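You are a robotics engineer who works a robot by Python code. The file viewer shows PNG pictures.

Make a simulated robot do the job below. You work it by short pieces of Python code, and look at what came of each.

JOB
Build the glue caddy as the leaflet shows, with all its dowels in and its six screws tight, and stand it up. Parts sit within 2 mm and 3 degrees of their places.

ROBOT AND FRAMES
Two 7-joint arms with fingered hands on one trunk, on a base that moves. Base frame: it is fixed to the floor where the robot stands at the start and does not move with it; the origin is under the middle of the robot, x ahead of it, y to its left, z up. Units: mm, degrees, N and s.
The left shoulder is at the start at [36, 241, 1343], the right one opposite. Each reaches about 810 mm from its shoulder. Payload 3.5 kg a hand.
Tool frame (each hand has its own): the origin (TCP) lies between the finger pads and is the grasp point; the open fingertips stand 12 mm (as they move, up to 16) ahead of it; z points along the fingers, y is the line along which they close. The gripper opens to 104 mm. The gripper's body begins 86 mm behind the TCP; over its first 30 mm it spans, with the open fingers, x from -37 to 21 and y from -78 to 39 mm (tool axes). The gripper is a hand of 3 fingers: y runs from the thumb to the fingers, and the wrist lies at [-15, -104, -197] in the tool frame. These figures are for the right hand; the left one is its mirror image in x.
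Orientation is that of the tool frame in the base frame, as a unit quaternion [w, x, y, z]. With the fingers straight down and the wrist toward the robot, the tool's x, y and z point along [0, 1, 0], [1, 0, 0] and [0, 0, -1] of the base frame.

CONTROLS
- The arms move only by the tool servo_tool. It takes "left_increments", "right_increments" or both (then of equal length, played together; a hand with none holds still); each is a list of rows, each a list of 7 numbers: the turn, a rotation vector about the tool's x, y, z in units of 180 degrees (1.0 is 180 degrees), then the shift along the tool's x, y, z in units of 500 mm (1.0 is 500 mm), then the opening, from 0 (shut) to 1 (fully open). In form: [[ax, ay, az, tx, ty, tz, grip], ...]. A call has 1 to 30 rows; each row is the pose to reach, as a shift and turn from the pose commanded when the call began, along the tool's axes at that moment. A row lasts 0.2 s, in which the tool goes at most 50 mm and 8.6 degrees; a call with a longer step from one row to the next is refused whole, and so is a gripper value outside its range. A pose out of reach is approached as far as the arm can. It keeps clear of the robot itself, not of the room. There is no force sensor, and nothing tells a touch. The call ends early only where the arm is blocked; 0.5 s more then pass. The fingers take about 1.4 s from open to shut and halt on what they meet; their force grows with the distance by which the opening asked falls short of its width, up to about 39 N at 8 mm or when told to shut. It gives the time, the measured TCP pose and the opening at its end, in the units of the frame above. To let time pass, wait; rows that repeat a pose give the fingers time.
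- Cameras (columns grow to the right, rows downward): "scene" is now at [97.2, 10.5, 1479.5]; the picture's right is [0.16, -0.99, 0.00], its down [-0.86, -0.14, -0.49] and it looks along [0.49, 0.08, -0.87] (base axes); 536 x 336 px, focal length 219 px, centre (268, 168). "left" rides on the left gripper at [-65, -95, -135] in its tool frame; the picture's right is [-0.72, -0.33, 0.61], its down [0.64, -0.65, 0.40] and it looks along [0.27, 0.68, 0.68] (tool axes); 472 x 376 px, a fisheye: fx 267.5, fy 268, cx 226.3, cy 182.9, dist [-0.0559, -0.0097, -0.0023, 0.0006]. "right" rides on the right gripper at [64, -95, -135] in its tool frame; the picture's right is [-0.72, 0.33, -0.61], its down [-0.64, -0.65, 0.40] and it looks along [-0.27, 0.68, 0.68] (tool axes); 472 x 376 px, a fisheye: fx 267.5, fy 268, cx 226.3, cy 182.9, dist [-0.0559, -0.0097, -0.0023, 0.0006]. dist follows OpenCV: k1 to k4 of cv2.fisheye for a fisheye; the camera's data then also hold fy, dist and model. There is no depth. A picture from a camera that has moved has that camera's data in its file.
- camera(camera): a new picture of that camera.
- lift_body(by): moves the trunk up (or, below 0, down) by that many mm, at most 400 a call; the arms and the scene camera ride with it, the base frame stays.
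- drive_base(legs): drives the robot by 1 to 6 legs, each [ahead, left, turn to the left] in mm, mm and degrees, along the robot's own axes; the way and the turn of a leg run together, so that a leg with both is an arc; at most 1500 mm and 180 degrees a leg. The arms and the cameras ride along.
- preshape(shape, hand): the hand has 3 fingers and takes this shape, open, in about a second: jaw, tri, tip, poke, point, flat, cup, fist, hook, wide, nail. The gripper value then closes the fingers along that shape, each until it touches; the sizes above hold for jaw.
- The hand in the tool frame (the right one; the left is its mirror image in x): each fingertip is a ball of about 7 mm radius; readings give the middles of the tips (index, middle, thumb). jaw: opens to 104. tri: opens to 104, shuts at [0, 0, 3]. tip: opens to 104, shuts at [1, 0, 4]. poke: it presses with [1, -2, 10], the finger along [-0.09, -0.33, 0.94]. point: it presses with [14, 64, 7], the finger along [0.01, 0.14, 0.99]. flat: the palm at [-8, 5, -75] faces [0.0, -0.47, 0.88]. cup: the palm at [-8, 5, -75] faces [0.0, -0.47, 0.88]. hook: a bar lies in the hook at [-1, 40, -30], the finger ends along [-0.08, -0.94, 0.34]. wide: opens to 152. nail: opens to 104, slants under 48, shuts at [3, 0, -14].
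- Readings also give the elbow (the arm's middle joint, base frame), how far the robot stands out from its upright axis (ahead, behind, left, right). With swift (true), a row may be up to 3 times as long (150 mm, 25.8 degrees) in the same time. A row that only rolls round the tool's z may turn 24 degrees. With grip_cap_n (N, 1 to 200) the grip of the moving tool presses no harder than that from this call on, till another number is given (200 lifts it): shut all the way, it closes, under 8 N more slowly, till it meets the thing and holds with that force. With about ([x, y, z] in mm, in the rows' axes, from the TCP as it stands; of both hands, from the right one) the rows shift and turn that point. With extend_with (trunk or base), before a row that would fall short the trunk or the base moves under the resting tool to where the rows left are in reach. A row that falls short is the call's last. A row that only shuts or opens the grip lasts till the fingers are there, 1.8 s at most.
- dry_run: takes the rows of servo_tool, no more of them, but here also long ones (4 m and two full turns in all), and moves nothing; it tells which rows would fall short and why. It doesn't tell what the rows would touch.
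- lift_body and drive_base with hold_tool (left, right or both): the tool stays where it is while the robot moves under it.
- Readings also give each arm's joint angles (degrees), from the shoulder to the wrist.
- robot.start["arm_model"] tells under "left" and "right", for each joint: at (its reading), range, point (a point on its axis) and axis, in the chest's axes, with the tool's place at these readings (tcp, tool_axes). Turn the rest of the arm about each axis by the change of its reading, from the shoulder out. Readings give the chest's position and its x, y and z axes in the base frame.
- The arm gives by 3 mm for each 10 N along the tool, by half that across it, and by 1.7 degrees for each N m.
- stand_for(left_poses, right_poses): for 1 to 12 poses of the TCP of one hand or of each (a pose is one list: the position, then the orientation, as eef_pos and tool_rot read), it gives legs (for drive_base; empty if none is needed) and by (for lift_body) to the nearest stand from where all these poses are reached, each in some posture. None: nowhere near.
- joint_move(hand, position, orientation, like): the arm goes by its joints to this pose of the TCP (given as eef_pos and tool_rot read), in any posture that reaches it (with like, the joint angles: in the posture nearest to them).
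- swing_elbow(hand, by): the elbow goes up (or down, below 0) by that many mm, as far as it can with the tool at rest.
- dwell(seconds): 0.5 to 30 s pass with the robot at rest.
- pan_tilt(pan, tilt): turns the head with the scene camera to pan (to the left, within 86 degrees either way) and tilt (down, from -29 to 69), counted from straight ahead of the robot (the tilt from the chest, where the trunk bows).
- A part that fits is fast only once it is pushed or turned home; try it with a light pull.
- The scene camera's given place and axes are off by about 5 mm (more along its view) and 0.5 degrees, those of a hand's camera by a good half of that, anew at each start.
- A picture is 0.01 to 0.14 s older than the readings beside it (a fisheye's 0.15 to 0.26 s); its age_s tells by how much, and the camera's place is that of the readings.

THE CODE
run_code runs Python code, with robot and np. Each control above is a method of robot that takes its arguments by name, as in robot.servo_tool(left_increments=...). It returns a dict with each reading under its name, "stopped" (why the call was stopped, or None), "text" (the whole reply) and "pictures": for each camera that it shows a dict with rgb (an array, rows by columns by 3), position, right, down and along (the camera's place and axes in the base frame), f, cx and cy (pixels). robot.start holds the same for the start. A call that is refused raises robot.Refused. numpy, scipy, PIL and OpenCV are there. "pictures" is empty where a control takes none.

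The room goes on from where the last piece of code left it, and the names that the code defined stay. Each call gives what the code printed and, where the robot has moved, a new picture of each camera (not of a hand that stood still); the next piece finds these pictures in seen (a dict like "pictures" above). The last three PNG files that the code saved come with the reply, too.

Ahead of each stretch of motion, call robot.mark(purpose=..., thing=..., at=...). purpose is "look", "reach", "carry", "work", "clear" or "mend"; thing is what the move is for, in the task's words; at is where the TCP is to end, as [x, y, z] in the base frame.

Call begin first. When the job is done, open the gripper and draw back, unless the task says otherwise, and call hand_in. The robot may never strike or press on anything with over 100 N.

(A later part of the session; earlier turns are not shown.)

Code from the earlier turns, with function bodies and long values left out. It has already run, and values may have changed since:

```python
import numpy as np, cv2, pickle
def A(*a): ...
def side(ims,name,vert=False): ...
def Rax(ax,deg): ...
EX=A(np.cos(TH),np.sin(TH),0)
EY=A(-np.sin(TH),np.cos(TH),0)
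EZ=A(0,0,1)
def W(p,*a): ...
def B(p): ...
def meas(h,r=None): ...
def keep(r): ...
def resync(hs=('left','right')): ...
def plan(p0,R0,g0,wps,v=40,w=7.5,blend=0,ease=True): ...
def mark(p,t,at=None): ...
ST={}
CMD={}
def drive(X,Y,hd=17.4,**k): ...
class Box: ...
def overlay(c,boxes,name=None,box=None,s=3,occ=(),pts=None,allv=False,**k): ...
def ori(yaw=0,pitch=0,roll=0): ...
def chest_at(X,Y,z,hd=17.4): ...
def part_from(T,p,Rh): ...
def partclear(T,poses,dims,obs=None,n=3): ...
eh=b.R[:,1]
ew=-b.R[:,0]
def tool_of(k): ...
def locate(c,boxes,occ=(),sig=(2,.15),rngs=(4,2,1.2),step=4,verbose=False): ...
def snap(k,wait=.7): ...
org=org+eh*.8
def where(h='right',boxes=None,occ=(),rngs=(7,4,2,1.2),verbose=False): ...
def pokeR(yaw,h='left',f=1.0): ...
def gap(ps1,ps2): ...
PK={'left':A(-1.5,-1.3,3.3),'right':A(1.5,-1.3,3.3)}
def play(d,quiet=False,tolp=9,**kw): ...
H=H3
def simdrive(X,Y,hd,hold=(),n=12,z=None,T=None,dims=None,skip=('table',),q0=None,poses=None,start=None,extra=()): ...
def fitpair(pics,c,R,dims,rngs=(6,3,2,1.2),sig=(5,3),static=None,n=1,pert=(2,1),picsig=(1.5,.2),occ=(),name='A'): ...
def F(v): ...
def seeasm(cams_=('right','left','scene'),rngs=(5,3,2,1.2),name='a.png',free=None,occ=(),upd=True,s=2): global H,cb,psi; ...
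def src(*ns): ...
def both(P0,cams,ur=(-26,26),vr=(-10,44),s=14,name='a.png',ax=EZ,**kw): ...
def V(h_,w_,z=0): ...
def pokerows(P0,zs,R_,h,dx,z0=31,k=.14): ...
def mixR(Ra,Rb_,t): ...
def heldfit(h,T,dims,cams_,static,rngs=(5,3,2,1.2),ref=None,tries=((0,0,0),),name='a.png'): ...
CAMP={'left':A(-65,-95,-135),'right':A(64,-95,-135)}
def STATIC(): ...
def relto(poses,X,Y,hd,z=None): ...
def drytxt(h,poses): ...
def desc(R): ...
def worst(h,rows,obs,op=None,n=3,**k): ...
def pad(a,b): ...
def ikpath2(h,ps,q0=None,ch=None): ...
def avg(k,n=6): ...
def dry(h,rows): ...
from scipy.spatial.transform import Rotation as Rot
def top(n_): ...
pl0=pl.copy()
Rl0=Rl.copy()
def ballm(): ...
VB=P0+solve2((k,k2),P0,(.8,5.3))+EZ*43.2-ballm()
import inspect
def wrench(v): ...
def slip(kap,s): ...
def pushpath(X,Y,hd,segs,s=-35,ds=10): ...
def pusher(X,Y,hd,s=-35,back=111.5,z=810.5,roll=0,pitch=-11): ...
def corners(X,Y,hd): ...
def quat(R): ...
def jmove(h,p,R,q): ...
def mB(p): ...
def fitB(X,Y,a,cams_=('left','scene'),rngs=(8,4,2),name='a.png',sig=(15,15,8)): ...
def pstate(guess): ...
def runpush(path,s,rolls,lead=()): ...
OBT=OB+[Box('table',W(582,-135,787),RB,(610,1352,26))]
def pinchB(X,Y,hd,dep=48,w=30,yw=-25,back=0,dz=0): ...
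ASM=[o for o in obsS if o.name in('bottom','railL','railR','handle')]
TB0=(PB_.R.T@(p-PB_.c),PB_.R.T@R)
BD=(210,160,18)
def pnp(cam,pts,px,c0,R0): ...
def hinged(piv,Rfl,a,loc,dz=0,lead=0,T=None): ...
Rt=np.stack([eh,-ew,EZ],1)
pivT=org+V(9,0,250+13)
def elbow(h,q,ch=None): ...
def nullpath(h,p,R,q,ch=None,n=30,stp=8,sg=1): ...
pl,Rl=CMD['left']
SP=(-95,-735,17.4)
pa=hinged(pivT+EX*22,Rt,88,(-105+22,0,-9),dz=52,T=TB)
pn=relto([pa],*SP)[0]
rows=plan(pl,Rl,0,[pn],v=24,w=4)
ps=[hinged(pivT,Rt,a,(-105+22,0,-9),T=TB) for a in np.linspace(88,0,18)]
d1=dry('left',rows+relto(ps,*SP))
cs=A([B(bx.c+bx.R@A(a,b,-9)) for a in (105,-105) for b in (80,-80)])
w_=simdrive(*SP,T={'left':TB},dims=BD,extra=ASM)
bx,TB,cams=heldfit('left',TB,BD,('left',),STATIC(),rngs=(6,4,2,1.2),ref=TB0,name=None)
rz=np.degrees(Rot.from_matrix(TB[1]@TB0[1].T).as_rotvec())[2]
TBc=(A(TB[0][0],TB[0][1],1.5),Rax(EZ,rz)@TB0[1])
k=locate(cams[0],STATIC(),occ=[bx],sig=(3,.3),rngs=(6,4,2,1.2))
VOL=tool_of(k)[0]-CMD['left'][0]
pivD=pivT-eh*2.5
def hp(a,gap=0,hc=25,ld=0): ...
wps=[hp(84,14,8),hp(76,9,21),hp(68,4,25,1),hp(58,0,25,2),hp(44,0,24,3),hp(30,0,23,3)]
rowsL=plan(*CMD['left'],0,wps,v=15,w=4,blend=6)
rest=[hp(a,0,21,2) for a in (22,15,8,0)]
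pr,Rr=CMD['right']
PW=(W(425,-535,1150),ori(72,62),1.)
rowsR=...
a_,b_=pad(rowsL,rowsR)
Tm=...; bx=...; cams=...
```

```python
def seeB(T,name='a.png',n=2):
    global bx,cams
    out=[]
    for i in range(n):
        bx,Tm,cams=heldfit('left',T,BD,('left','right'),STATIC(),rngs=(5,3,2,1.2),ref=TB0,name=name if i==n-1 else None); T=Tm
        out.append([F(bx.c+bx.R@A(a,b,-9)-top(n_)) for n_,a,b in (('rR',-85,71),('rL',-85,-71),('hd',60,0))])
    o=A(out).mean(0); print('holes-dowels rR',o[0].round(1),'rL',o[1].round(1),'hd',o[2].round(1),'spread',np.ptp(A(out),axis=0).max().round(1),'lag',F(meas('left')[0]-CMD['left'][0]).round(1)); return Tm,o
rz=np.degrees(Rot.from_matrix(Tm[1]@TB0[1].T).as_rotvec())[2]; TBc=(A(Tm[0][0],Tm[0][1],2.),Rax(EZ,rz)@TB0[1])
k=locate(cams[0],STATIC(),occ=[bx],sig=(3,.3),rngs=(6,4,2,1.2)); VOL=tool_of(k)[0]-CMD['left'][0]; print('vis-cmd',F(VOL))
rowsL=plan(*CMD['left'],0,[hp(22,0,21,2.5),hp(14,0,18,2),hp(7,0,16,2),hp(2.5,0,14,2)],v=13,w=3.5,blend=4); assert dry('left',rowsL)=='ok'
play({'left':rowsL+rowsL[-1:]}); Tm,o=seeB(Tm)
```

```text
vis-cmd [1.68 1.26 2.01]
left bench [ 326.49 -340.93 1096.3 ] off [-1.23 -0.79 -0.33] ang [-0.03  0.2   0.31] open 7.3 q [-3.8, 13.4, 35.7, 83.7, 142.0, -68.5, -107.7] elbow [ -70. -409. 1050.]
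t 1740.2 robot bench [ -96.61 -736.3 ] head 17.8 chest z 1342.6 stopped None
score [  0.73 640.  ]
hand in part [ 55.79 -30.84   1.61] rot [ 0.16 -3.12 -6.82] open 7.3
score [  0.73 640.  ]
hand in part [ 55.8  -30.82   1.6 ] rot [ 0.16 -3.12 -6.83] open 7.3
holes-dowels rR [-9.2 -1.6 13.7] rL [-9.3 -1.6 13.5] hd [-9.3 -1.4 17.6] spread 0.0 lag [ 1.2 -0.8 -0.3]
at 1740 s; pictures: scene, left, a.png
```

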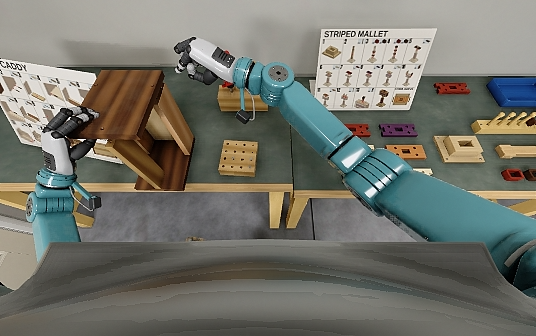

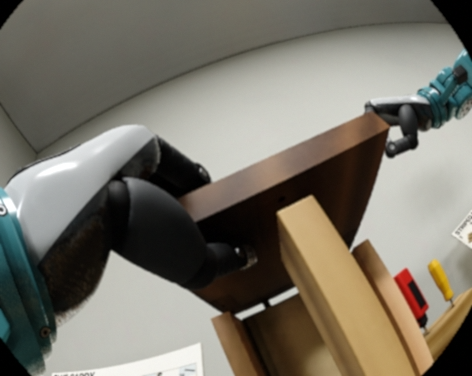

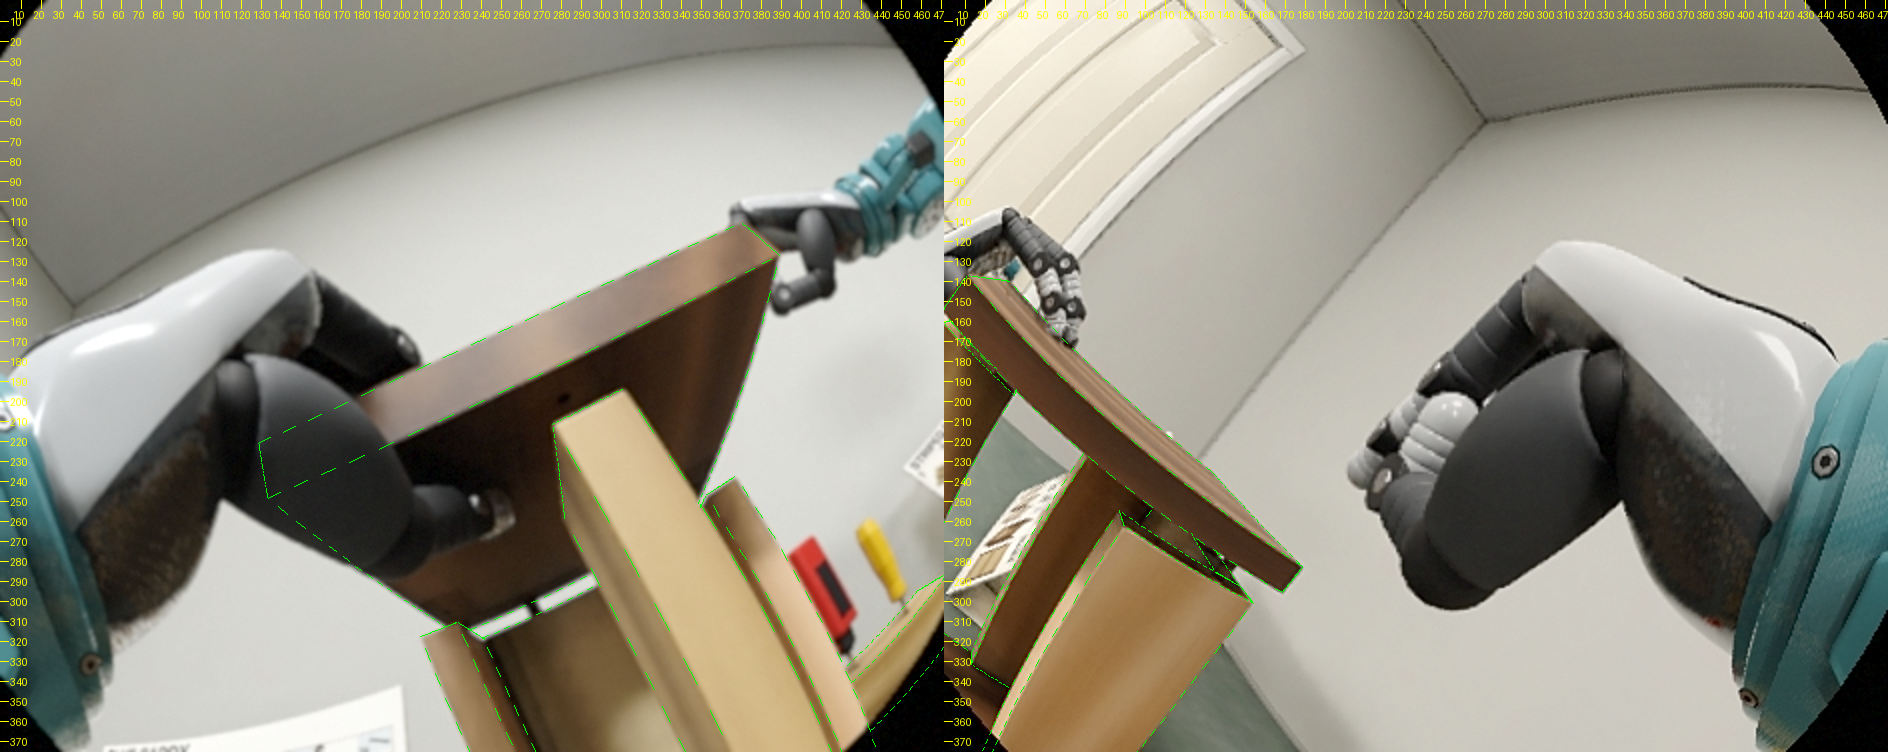

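```python
def nudgeB(o,fh,dz=0,fw=1.):
    far=(o[0]+o[1])/2; yaw=((o[2][1]-far[1])/145+(o[0][0]-o[1][0])/142)/2
    pc,Rc=CMD['left']; cF=top('hd')-eh*145+V(far[0],far[1],0)
    Q=Rax(EZ,np.degrees(yaw)*.8); d=-V(far[0]*fh,far[1]*fw,0)+EZ*dz; p1=cF+Q@(pc-cF)+d
    print('  move',F(p1-pc).round(1),'turn',round(np.degrees(yaw)*.8,2))
    play({'left':[(pc+(p1-pc)*f_,mixR(Rc,Q@Rc,f_),0) for f_ in (.3,.7,1,1)]},quiet=True)
import contextlib,io
def qseeB(T,name=None):
    with contextlib.redirect_stdout(io.StringIO()) as s_: r_=seeB(T,name=name,n=1)
    print(s_.getvalue().strip().split('\n')[-1]); return r_
print('sign',F(Rax(EZ,1)@eh))
mark('carry','side panel',CMD['left'][0]+V(9,1.5,-5))
nudgeB(o,.62,dz=-1); Tm,o=qseeB(Tm)
for i in range(3):
    far=(o[0]+o[1])/2
    if far[2]<12 or (abs(far[0])<.35 and abs(far[1])<.35): break
    nudgeB(o,.9); Tm,o=qseeB(Tm)
Tm,o=qseeB(Tm,'a.png')
```

```text
sign [ 1.   -0.02  0.  ]
  move [ 5.8  1.5 -1. ] turn 0.04
holes-dowels rR [-4.2 -0.8 13.8] rL [-5.  -0.8 13.5] hd [-4.6 -0.  17. ] spread 0.0 lag [2.2 0.9 0.5]
  move [4.3 0.2 0. ] turn 0.25
holes-dowels rR [-0.2  0.7 10.5] rL [-0.4  0.7 12.9] hd [-0.4  0.9 15.6] spread 0.0 lag [-0.2 -1.  -1. ]
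holes-dowels rR [-0.1  0.7 10.5] rL [-0.4  0.7 12.9] hd [-0.3  0.9 15.6] spread 0.0 lag [-0.2 -1.  -1. ]
at 1742 s; pictures: scene, left, a.png
```

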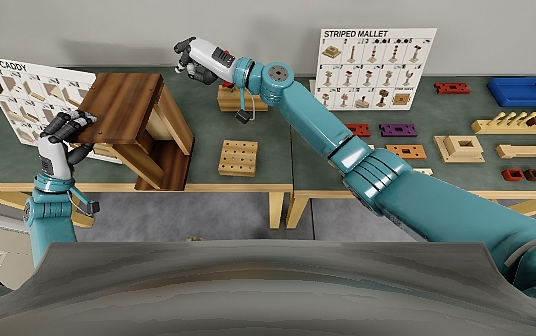

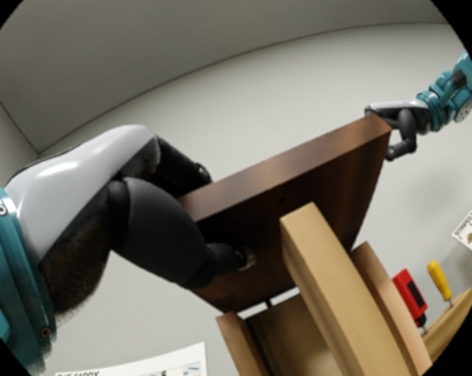

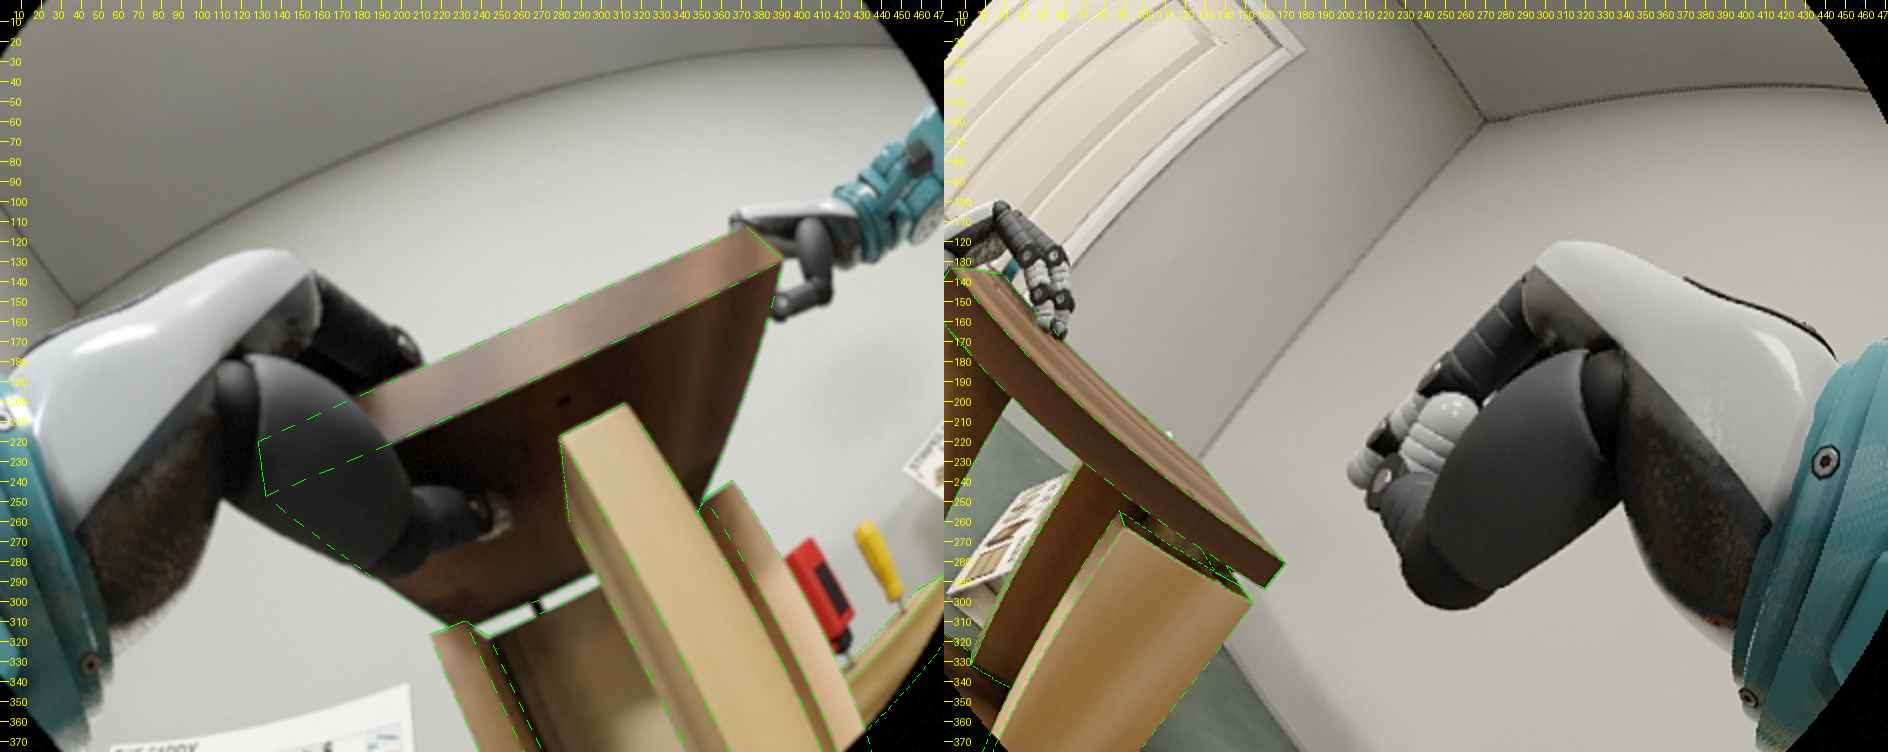

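```python
pc,Rc=CMD['left']; axh=eh*np.sign(np.cross(eh,ew)[2])*-1   # turn that lowers the left side
R1=Rax(axh,2.5)@Rax(Rt[:,1],1.5)@Rc; print(F(Rax(axh,2.5)@ew),F(Rax(Rt[:,1],1.5)@eh)); p1=pc+V(.2,-.4,-6.5)
mark('work','side panel',p1)
play({'left':[(pc+(p1-pc)*f_,mixR(Rc,R1,f_),0) for f_ in (.2,.45,.7,1,1)]},quiet=True)
Tm,o=qseeB(Tm,'a.png')
```

```text
[ 0.    1.   -0.04] [ 1.    0.   -0.03]
holes-dowels rR [ 0.9  0.9 10.5] rL [ 0.6  0.9 11.7] hd [ 0.8  1.2 11.8] spread 0.0 lag [ 1.3 -0.6  0.9]
at 1743 s; pictures: scene, left, a.png
```

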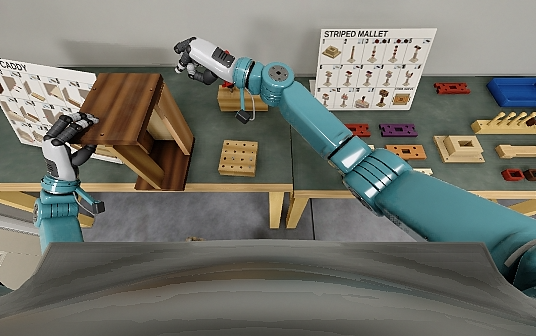

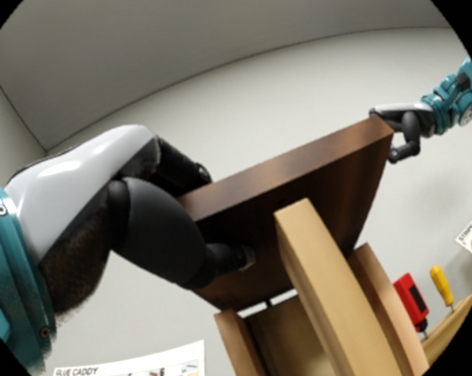

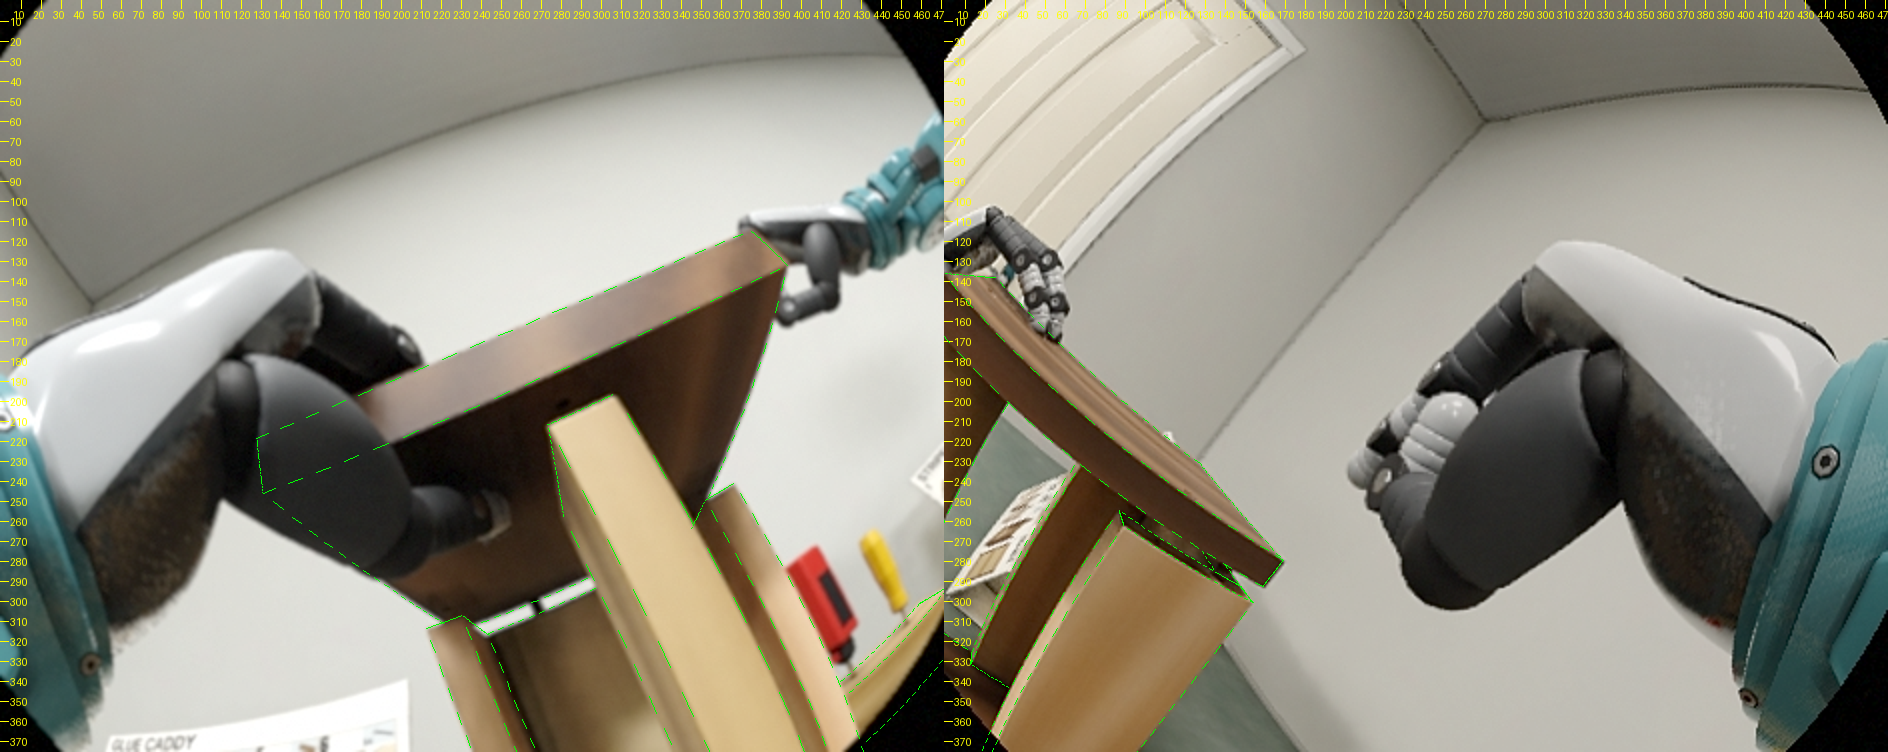

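```python
pc,Rc=CMD['left']; p1=pc+V(-.9,-.8,-2); p2=p1-EZ*3.5
play({'left':[(pc+(p1-pc)*.6,Rc,0),(p1,Rc,0),(p1-EZ*1.8,Rc,0),(p2,Rc,0),(p2,Rc,0)]},quiet=True)
Tm,o=qseeB(Tm,None); print(ST['r']['left_fingertips'])
kR=avg(cams[1],3); kL=avg(cams[0],3)
both(top('rR'),(kR,),ur=(-45,30),vr=(-12,36),s=10,name='a.png') if False else None
side([overlay(kR,[],box=(70,230,190,320),s=7,gamma=.6),overlay(kL,[],box=(200,180,380,340),s=4,gamma=.6)],'a.png')
```

```text
holes-dowels rR [ 0.1  1.3 10.3] rL [ 0.1  1.3 10.5] hd [0.1 1.3 9. ] spread 0.0 lag [1.7 1.1 3.1]
[[-5.7, 10.5, 4.4], [12.4, 12.7, 5.5], [0.4, -15.8, 2.1]]
at 1744 s; pictures: scene, left, a.png
```

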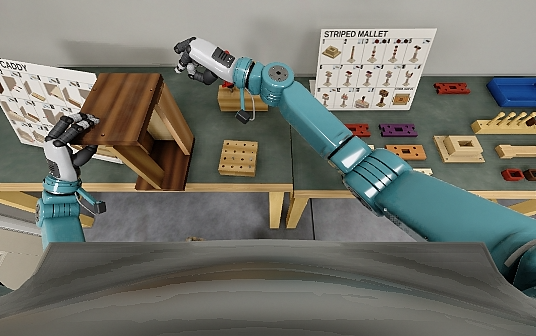

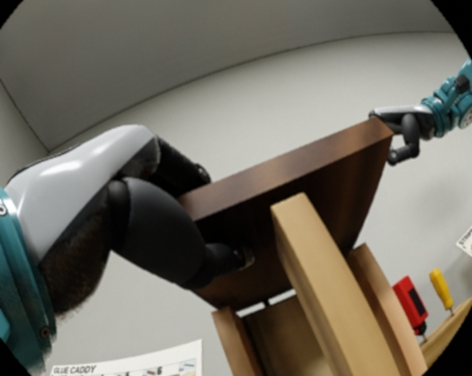

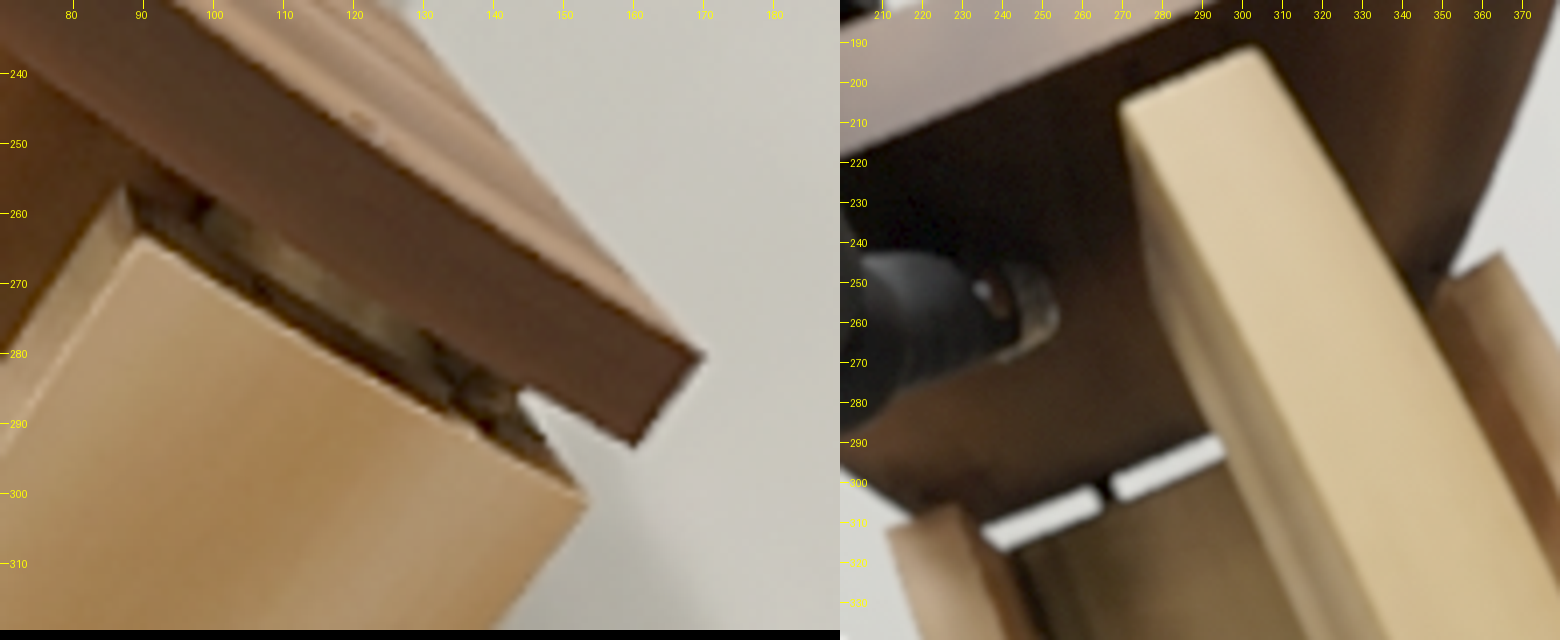

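```python
pc,Rc=CMD['left']; pm=pc+EZ*3+V(1,.6,0); zt_=Rc[:,2]*A(1,1,0)
rows=[(pm,Rc,0),(pm,Rc,.2),(pm,Rc,.35),(pm,Rc,.45),(pm-zt_*8,Rc,.48)]+plan(pm-zt_*8,Rc,.48,[(pm-zt_*95,Rc,.48),(pm-zt_*115+EZ*45,Rc,.3)],v=25,blend=15)
print(dry('left',rows)); assert dry('left',rows)=='ok'
mark('clear','side panel',rows[-1][0]); play({'left':rows},quiet=True)
GAP=A(10.3,10.5,9.)
def panelB(g=None):
    g=GAP if g is None else g; a=(g[2]-(g[0]+g[1])/2)/145; b=(g[0]-g[1])/142
    R=Rt@Rax((0,1,0),-np.degrees(a))@Rax((1,0,0),np.degrees(b)); return Box('side2',org+V(105,0,259+(g[0]+g[1])/2+a*85),R,BD)
S13=(-12.8,-490.8,28.5); ASM2=ASM+[panelB()]
w_=simdrive(*S13,hold=('right',),extra=ASM2); assert w_>25
mark('reach','side panel',top('rR')+EZ*35); drive(*S13,hold_tool='right')
pl,Rl=CMD['left']; print(B(pl0),desc(Rl0))
for pw,Rw in ((pl0+W(-45,25,0),Rl0),(W(440,-215,1150),ori(-55,55)),(W(420,-215,1150),ori(-40,60))):
    rows=plan(pl,Rl,.3,[(pl+EZ*45+EX*20,mixR(Rl,Rw,.25),.2),(pw,Rw,.2)],v=30,w=7,blend=20); rr=ikpath2('left',rows); print(len(rows),dry('left',rows),worst('left',rows,OBT+ASM2),rr[-1][0].round(),B(pw+Rw@CAMP['left']).round())
```

```text
ok
left (64, 'thumb', 'side2', 0.0) part (999,) ik 0 margin 999 end [ 209.    6. 1132.]
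right (106, 'thumb', 'side2', 0.0) part (999,) ik 0.1 margin 18 end [ 425. -535. 1150.]
left bench [ 204.65    2.31 1131.4 ] off [0. 0. 0.] ang [0. 0. 0.] open 31.3 q [-16.4, 12.6, 50.8, 92.2, 149.1, -76.1, -96.9] elbow [-116. -182. 1062.]
right bench [ 424.36 -534.56 1151.5 ] off [0. 0. 0.] ang [0. 0. 0.] open 0.1 q [4.0, 41.7, -13.0, 116.3, 129.3, -33.8, -80.7] elbow [ 147. -911. 1115.]
t 1755.2 robot bench [  -9.05 -500.39] head 29.1 chest z 1342.6 stopped None
[ 525.31 -243.53 1146.8 ] y az -51 el 46 | z az -22 tilt 49
15 ok (np.float64(0.1), 16, [(88, 'thumb', 'side2'), (92, 'thumb', 'leaf'), (93, 'thumb', 'drL')]) [ 21.  40. -16. 108.  86. -32. -52.] [ 307. -180. 1150.]
15 ok (np.float64(0.1), 16, [(98, 'thumb', 'side2'), (108, 'thumb', 'drL'), (111, 'fing', 'side2')]) [ 23.  28.  -0.  91. 112. -67. -68.] [ 292. -117. 1150.]
14 ok (np.float64(0.1), 16, [(92, 'thumb', 'side2'), (109, 'thumb', 'railL'), (112, 'fing', 'side2')]) [  7.  25.   7. 108. 106. -51. -66.] [ 252. -159. 1135.]
at 1755 s; pictures: scene, left
```

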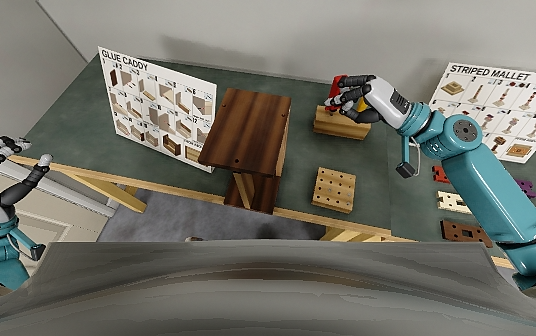

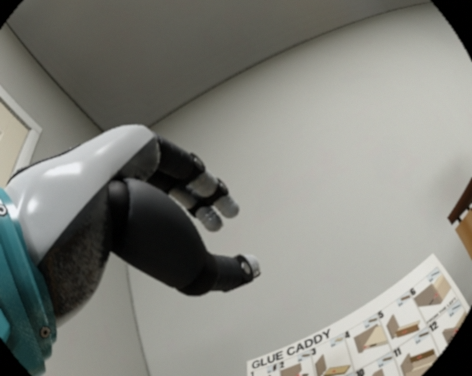

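```python
pw=pl0+W(-45,25,-22); rowsL=plan(pl,Rl,.3,[(pl+EZ*45+EX*20,mixR(Rl,Rl0,.25),.2),(pw,Rl0,.2)],v=30,w=7,blend=20)
Rp=pokeR(40,'right',.7); pr,Rr=CMD['right']; dx0=V(-1,-1,0)
def ptop(h_,w_):
    b=panelB(); return b.c+b.R@A(h_-105,-w_,9)
PT={'rR':(19,-69),'rL':(19,69),'hd':(168,0),'bM':(12,0),'bR':(12,-30),'bL':(12,30),'sR':(58,-66),'sL':(58,66)}
def hov(n_,z=16): return (ptop(*PT[n_])+dx0+EZ*z-Rp@PK['right'],Rp,1.)
rowsR=plan(pr,Rr,1.,[(hov('rR',60)[0]-EY*30,mixR(Rr,Rp,.8),1.),hov('rR',16)],v=22,w=7,blend=15)
print(dry('left',rowsL),dry('right',rowsR),worst('right',rowsR[:-4],OBT+ASM2,op=.3),ikpath2('right',rowsR)[-1][0].round(),worst('left',rowsL,OBT+ASM2),gap(rowsL[-1:],[hov('rL',10)]))
assert dry('left',rowsL)=='ok' and dry('right',rowsR)=='ok'
a_,b_=pad(rowsL,rowsR); mark('reach','side panel',ptop(*PT['rR'])); play({'left':a_,'right':b_},quiet=True); print(ST['r']['right_joint angles'],ST['r']['left_joint angles'])
def gaps(name=None,cams_=('left','right')):
    global GAP,cams,bx
    with contextlib.redirect_stdout(io.StringIO()):
        b=panelB(); bx,cams=fitpair([snap(c_) for c_ in cams_],b.c,b.R,BD,static=STATIC(),rngs=(4,2.5,1.5,1.2),sig=(3,1.5))
    o=A([F(bx.c+bx.R@A(a,b,-9)-top(n_)) for n_,a,b in (('rR',-85,71),('rL',-85,-71),('hd',60,0))]); GAP=o[:,2].copy()
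    print('gaps rR,rL,hd',GAP.round(1),'xy',o[:,:2].mean(0).round(1))
    if name: side([overlay(c_,[bx]+STATIC(),None,s=2,gamma=.7) for c_ in cams],name)
with contextlib.redirect_stdout(io.StringIO()): cams=seeasm(name=None,free=dict(AX=3,AY=3,Aa=2),occ=[panelB()])
print({k_:round(float(H[k_]),1) for k_ in ('AX','AY','Aa')}); Rt=np.stack([eh,-ew,EZ],1); gaps('a.png')
```

```text
ok ok (np.float64(3.6), 1, [(71, 'thumb', 'side2'), (75, 'thumb', 'drR'), (83, 'fing', 'side2')]) [ 65.  37. -70. 121.  35. -68.  54.] (np.float64(0.1), 16, [(76, 'thumb', 'leaf'), (78, 'thumb', 'side2'), (79, 'fing', 'side2')]) (35, 0, 'fing', 'fing')
[38.9, 20.6, -39.2, 120.8, 26.5, -82.9, 28.1] [16.7, 29.4, -7.4, 105.5, 83.0, -41.3, -59.4]
{'AX': 373.3, 'AY': -371.4, 'Aa': -0.8}
gaps rR,rL,hd [9.8 9.5 8.6] xy [0.5 0.1]
at 1759 s; pictures: scene, right, left, a.png
```

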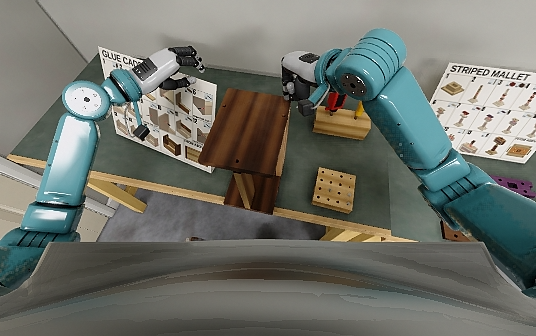

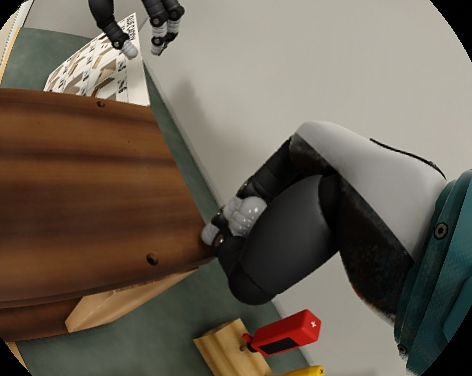

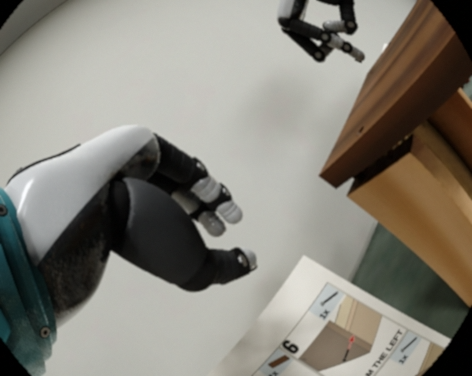

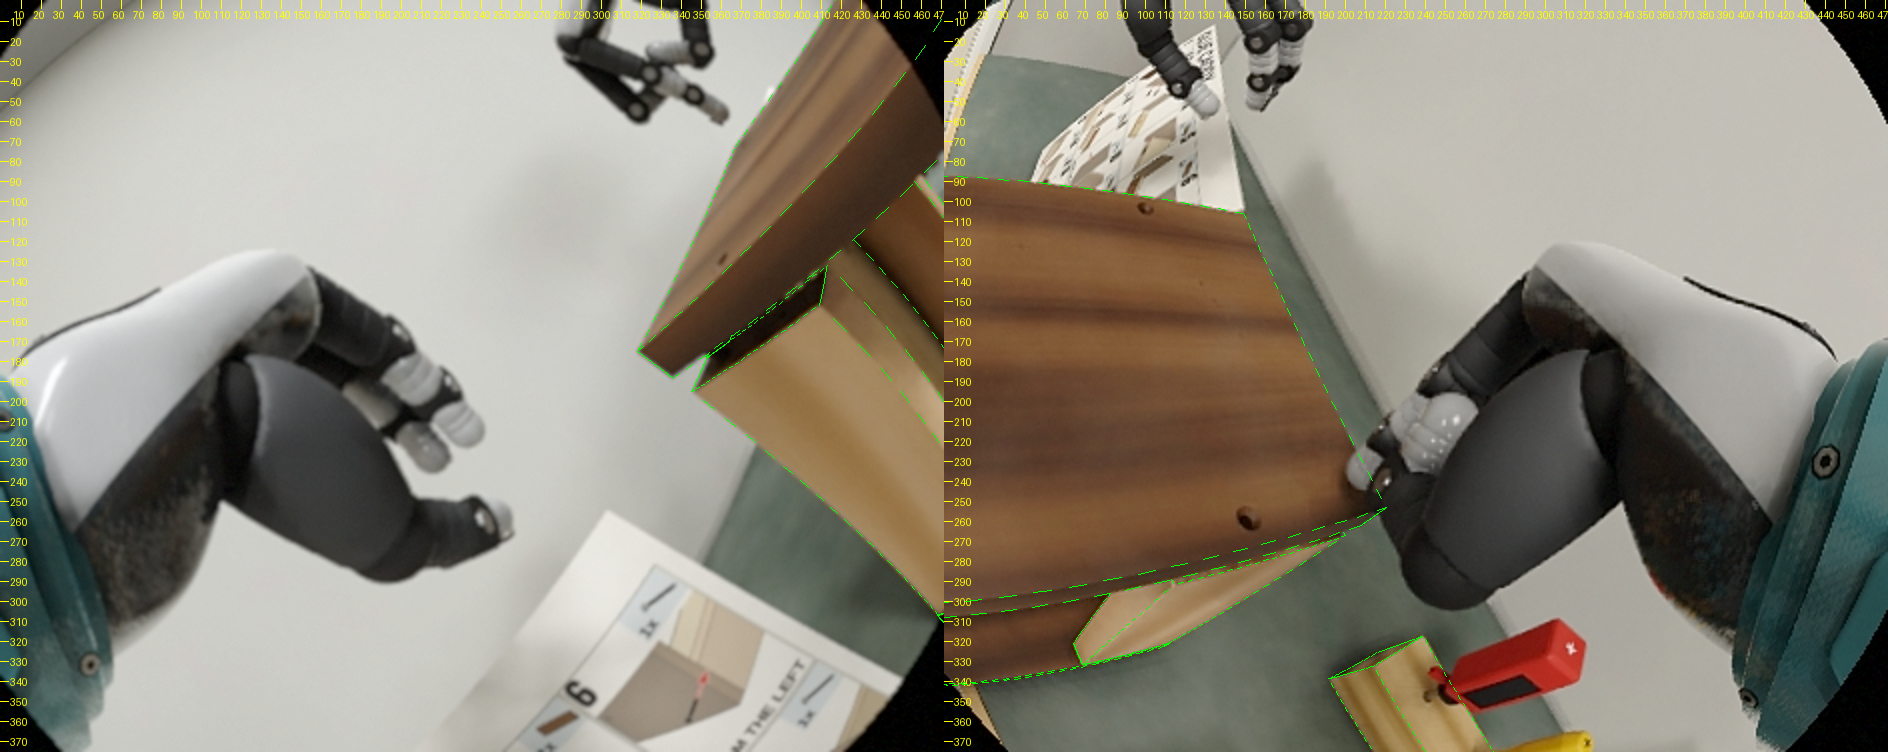

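```python
def aimP(P_):
    global VB,dx0
    k,p,R=where('right',STATIC()+[panelB()]); ft=(A(ST['r']['right_fingertips'][0])+PK['right'])/2
    VB=p+R@ft-ballm(); dx0=(CMD['right'][0]+Rp@PK['right']-P_)*A(1,1,0)-(ballm()+VB-P_)*A(1,1,0)
def pressP(n_,lagT,advmax=3.5,first=True):
    P_=ptop(*PT[n_]); aimP(P_); mark('work','side panel',P_-EZ*3); dx=dx0.copy(); zc=3.5-VB[2]; log=[]
    z=zc-min(lagT,12); groups=list(np.arange(9,z,-4.5))+[z]
    while True:
        play({'right':pokerows(P_,groups,Rp,'right',dx,z0=5,k=.02)},quiet=True,tolp=40)
        lag=(meas('right')[0]-CMD['right'][0])[2]; adv=zc-(z+lag); b=ballm()+VB-P_; log.append((round(lag,1),round(adv,1)))
        if lag>lagT-.8 or adv>advmax or len(log)>5: break
        dx=dx-b*A(.25,.25,0); stp=min(6,lagT-lag+.3); z-=stp; groups=[z+stp/2,z] if stp>3.5 else [z]
    print(n_,[(float(a),float(b_)) for a,b_ in log],'ball',F(b).round(1),end=' | '); return P_,z
def nextP(P_,n_,zh=15):
    p0=CMD['right'][0]; a=P_+dx0+EZ*7-Rp@PK['right']; n=max(2,int(np.ceil(np.linalg.norm(a-p0)/8))); rows=[(p0+(a-p0)*f_,Rp,1.) for f_ in np.linspace(0,1,n+1)[1:]]
    rows+=plan(a,Rp,1.,[(a+EZ*13,Rp,1.),hov(n_,21),hov(n_,zh)],v=30,blend=6); assert dry('right',rows[n:])=='ok'
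    mark('reach','side panel',ptop(*PT[n_])); play({'right':rows},quiet=True,tolp=40)
for n_,nx,L_ in (('rR','rL',16),('rL','hd',19),('hd','rR',14)):
    P_,z=pressP(n_,L_); nextP(P_,nx); gaps('a.png' if nx=='rR' else None)
```

```text
rR [(11.0, 1.0), (14.4, 2.9), (15.8, 3.4)] ball [-2.1 -2.4  1.1] | gaps rR,rL,hd [7.4 8.7 8.3] xy [-0.9 -0.6]
rL [(12.4, -0.4), (17.6, 0.4), (18.6, 1.1)] ball [-2.   0.1  3. ] | gaps rR,rL,hd [8.4 6.4 7.8] xy [1.5 1.1]
hd [(23.0, -11.0)] ball [ 0.5 -0.9 15.1] | LAG right [-148.28   70.54   -3.25] t: 1771.4
gaps rR,rL,hd [7.6 5.8 7.3] xy [-0.1  0. ]
at 1771 s; pictures: scene, right, a.png
```

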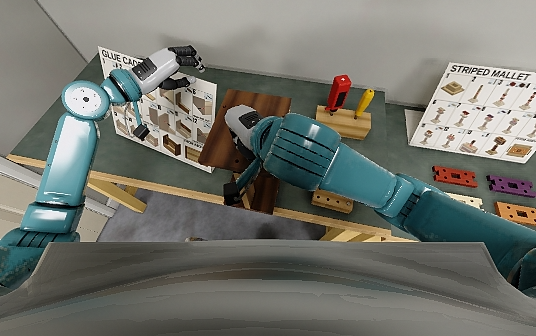

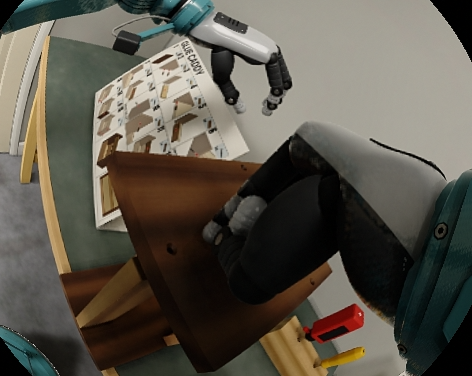

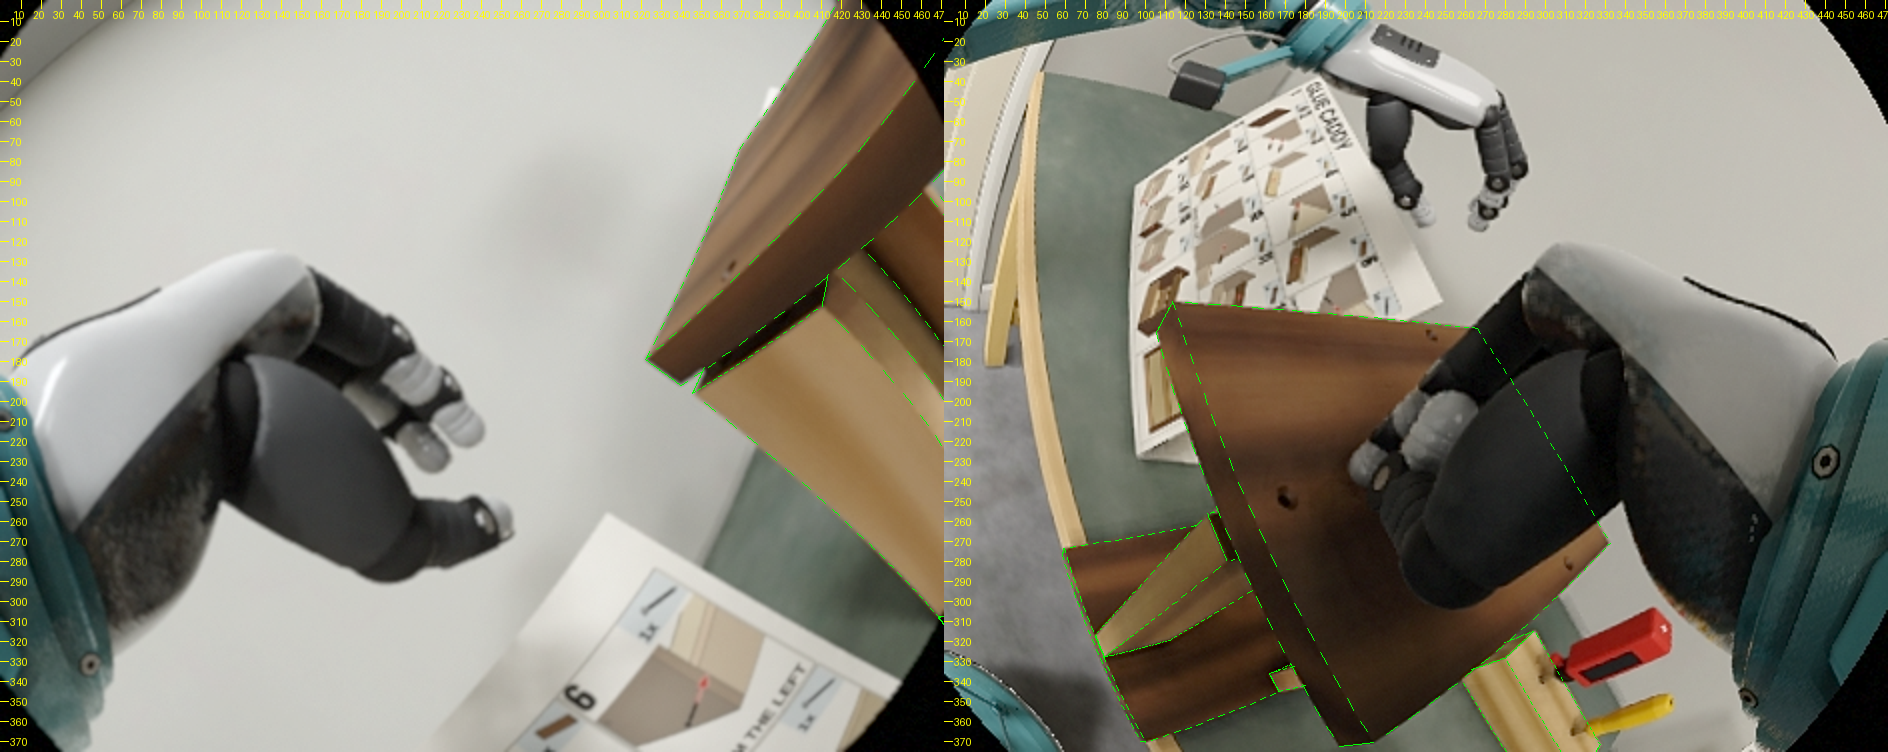

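```python
t_=ST['r']['text']; print(ST['r']['stopped']); print(t_[-900:]); print(ST['r']['right_joint angles'],B(meas('right')[0]),B(CMD['right'][0])); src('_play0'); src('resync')
```

```text
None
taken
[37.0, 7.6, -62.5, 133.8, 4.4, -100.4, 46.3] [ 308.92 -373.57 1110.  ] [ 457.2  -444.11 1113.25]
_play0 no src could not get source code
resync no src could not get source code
at 1771 s; pictures: none, as the robot has not moved
```

```python
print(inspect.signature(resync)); resync('right') if len(inspect.signature(resync).parameters) and 'h' in inspect.signature(resync).parameters else resync()
pc,Rc=CMD['right']; print(B(pc),desc(Rc),desc(Rp))
for d_ in (EZ*-5,EZ*-20,EZ*10,EX*15,-EY*15): print(B(d_),drytxt('right',[(pc+d_*f_,Rc,1.) for f_ in (.5,1)])[:260])
Rq=pokeR(65,'right',.9); tip_=pc+Rc@PK['right']
print(drytxt('right',[(tip_-mixR(Rc,Rq,f_)@PK['right'],mixR(Rc,Rq,f_),1.) for f_ in (.25,.5,.75,1)]+[(tip_-EZ*z_-Rq@PK['right'],Rq,1.) for z_ in (10,20,35)])[:300])
print(ST['r']['chest position'],ST['r']['stands out'])
```

```text
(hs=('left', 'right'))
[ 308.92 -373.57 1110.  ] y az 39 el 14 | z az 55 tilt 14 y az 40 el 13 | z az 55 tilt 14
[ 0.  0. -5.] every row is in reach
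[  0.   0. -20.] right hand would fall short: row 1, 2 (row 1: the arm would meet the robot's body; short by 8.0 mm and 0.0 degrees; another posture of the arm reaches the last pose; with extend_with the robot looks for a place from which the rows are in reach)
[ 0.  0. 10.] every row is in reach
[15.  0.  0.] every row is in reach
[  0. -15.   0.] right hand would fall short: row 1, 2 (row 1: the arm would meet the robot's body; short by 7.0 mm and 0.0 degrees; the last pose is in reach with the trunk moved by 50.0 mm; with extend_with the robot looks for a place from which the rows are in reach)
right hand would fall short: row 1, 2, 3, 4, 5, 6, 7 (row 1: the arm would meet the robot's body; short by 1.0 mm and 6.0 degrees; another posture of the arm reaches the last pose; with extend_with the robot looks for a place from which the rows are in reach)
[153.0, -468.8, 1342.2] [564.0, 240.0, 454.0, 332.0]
at 1771 s; pictures: scene
```

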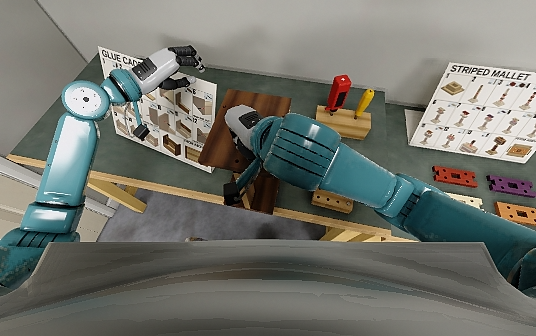

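```python
mark('reach','side panel',ptop(*PT['hd'])); keep(robot.swing_elbow(hand='right',by=70)); resync(('right',)); print(ST['r']['right_joint angles'])
def pressP(n_,lagT,advmax=4):
    P_=ptop(*PT[n_]); aimP(P_); mark('work','side panel',P_-EZ*3); dx=dx0.copy(); zc=3.5-VB[2]; log=[]
    z=zc-min(lagT,17); groups=list(np.arange(9,z+1,-5))+[z]
    d1=dry('right',pokerows(P_,[9,0,-12,-25],Rp,'right',dx,z0=5,k=.02)); assert d1=='ok',d1
    while True:
        play({'right':pokerows(P_,groups,Rp,'right',dx,z0=5,k=.02)},quiet=True,tolp=40)
        lag=(meas('right')[0]-CMD['right'][0])[2]; adv=zc-(z+lag); b=ballm()+VB-P_; log.append((round(lag,1),round(adv,1)))
        assert adv>-5
        if lag>lagT-.8 or adv>advmax or len(log)>4: break
        dx=dx-b*A(.25,.25,0); stp=min(6,lagT-lag+.3); z-=stp; groups=[z+stp/2,z] if stp>3.5 else [z]
    print(n_,[(float(a),float(b_)) for a,b_ in log],'ball',F(b).round(1),end=' | '); return P_,z
for n_,nx,L_ in (('hd','rR',15),('rR','rL',24),('rL','hd',24.5)):
    P_,z=pressP(n_,L_); nextP(P_,nx); gaps('a.png' if nx=='hd' else None)
print(ST['r']['right_joint angles'])
```

```text
[57.3, 14.9, -77.9, 133.8, 15.4, -96.3, 69.0]
hd [(13.7, 1.3), (15.0, 1.6)] ball [-0.3 -0.1  3.3] | gaps rR,rL,hd [6.8 5.6 4.1] xy [ 0.4 -0.2]
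rR [(16.6, 0.4), (21.7, 1.3), (23.3, 2.3)] ball [ 0.9 -1.3  2.2] | gaps rR,rL,hd [5.1 5.5 4. ] xy [-0.8 -0.8]
rL [(19.6, -2.6), (25.2, -3.0)] ball [1.2 2.4 7.8] | gaps rR,rL,hd [5.3 4.1 4.4] xy [-0. -0.]
[57.6, 14.4, -77.3, 133.7, 16.2, -97.0, 68.8]
at 1789 s; pictures: scene, right, a.png
```

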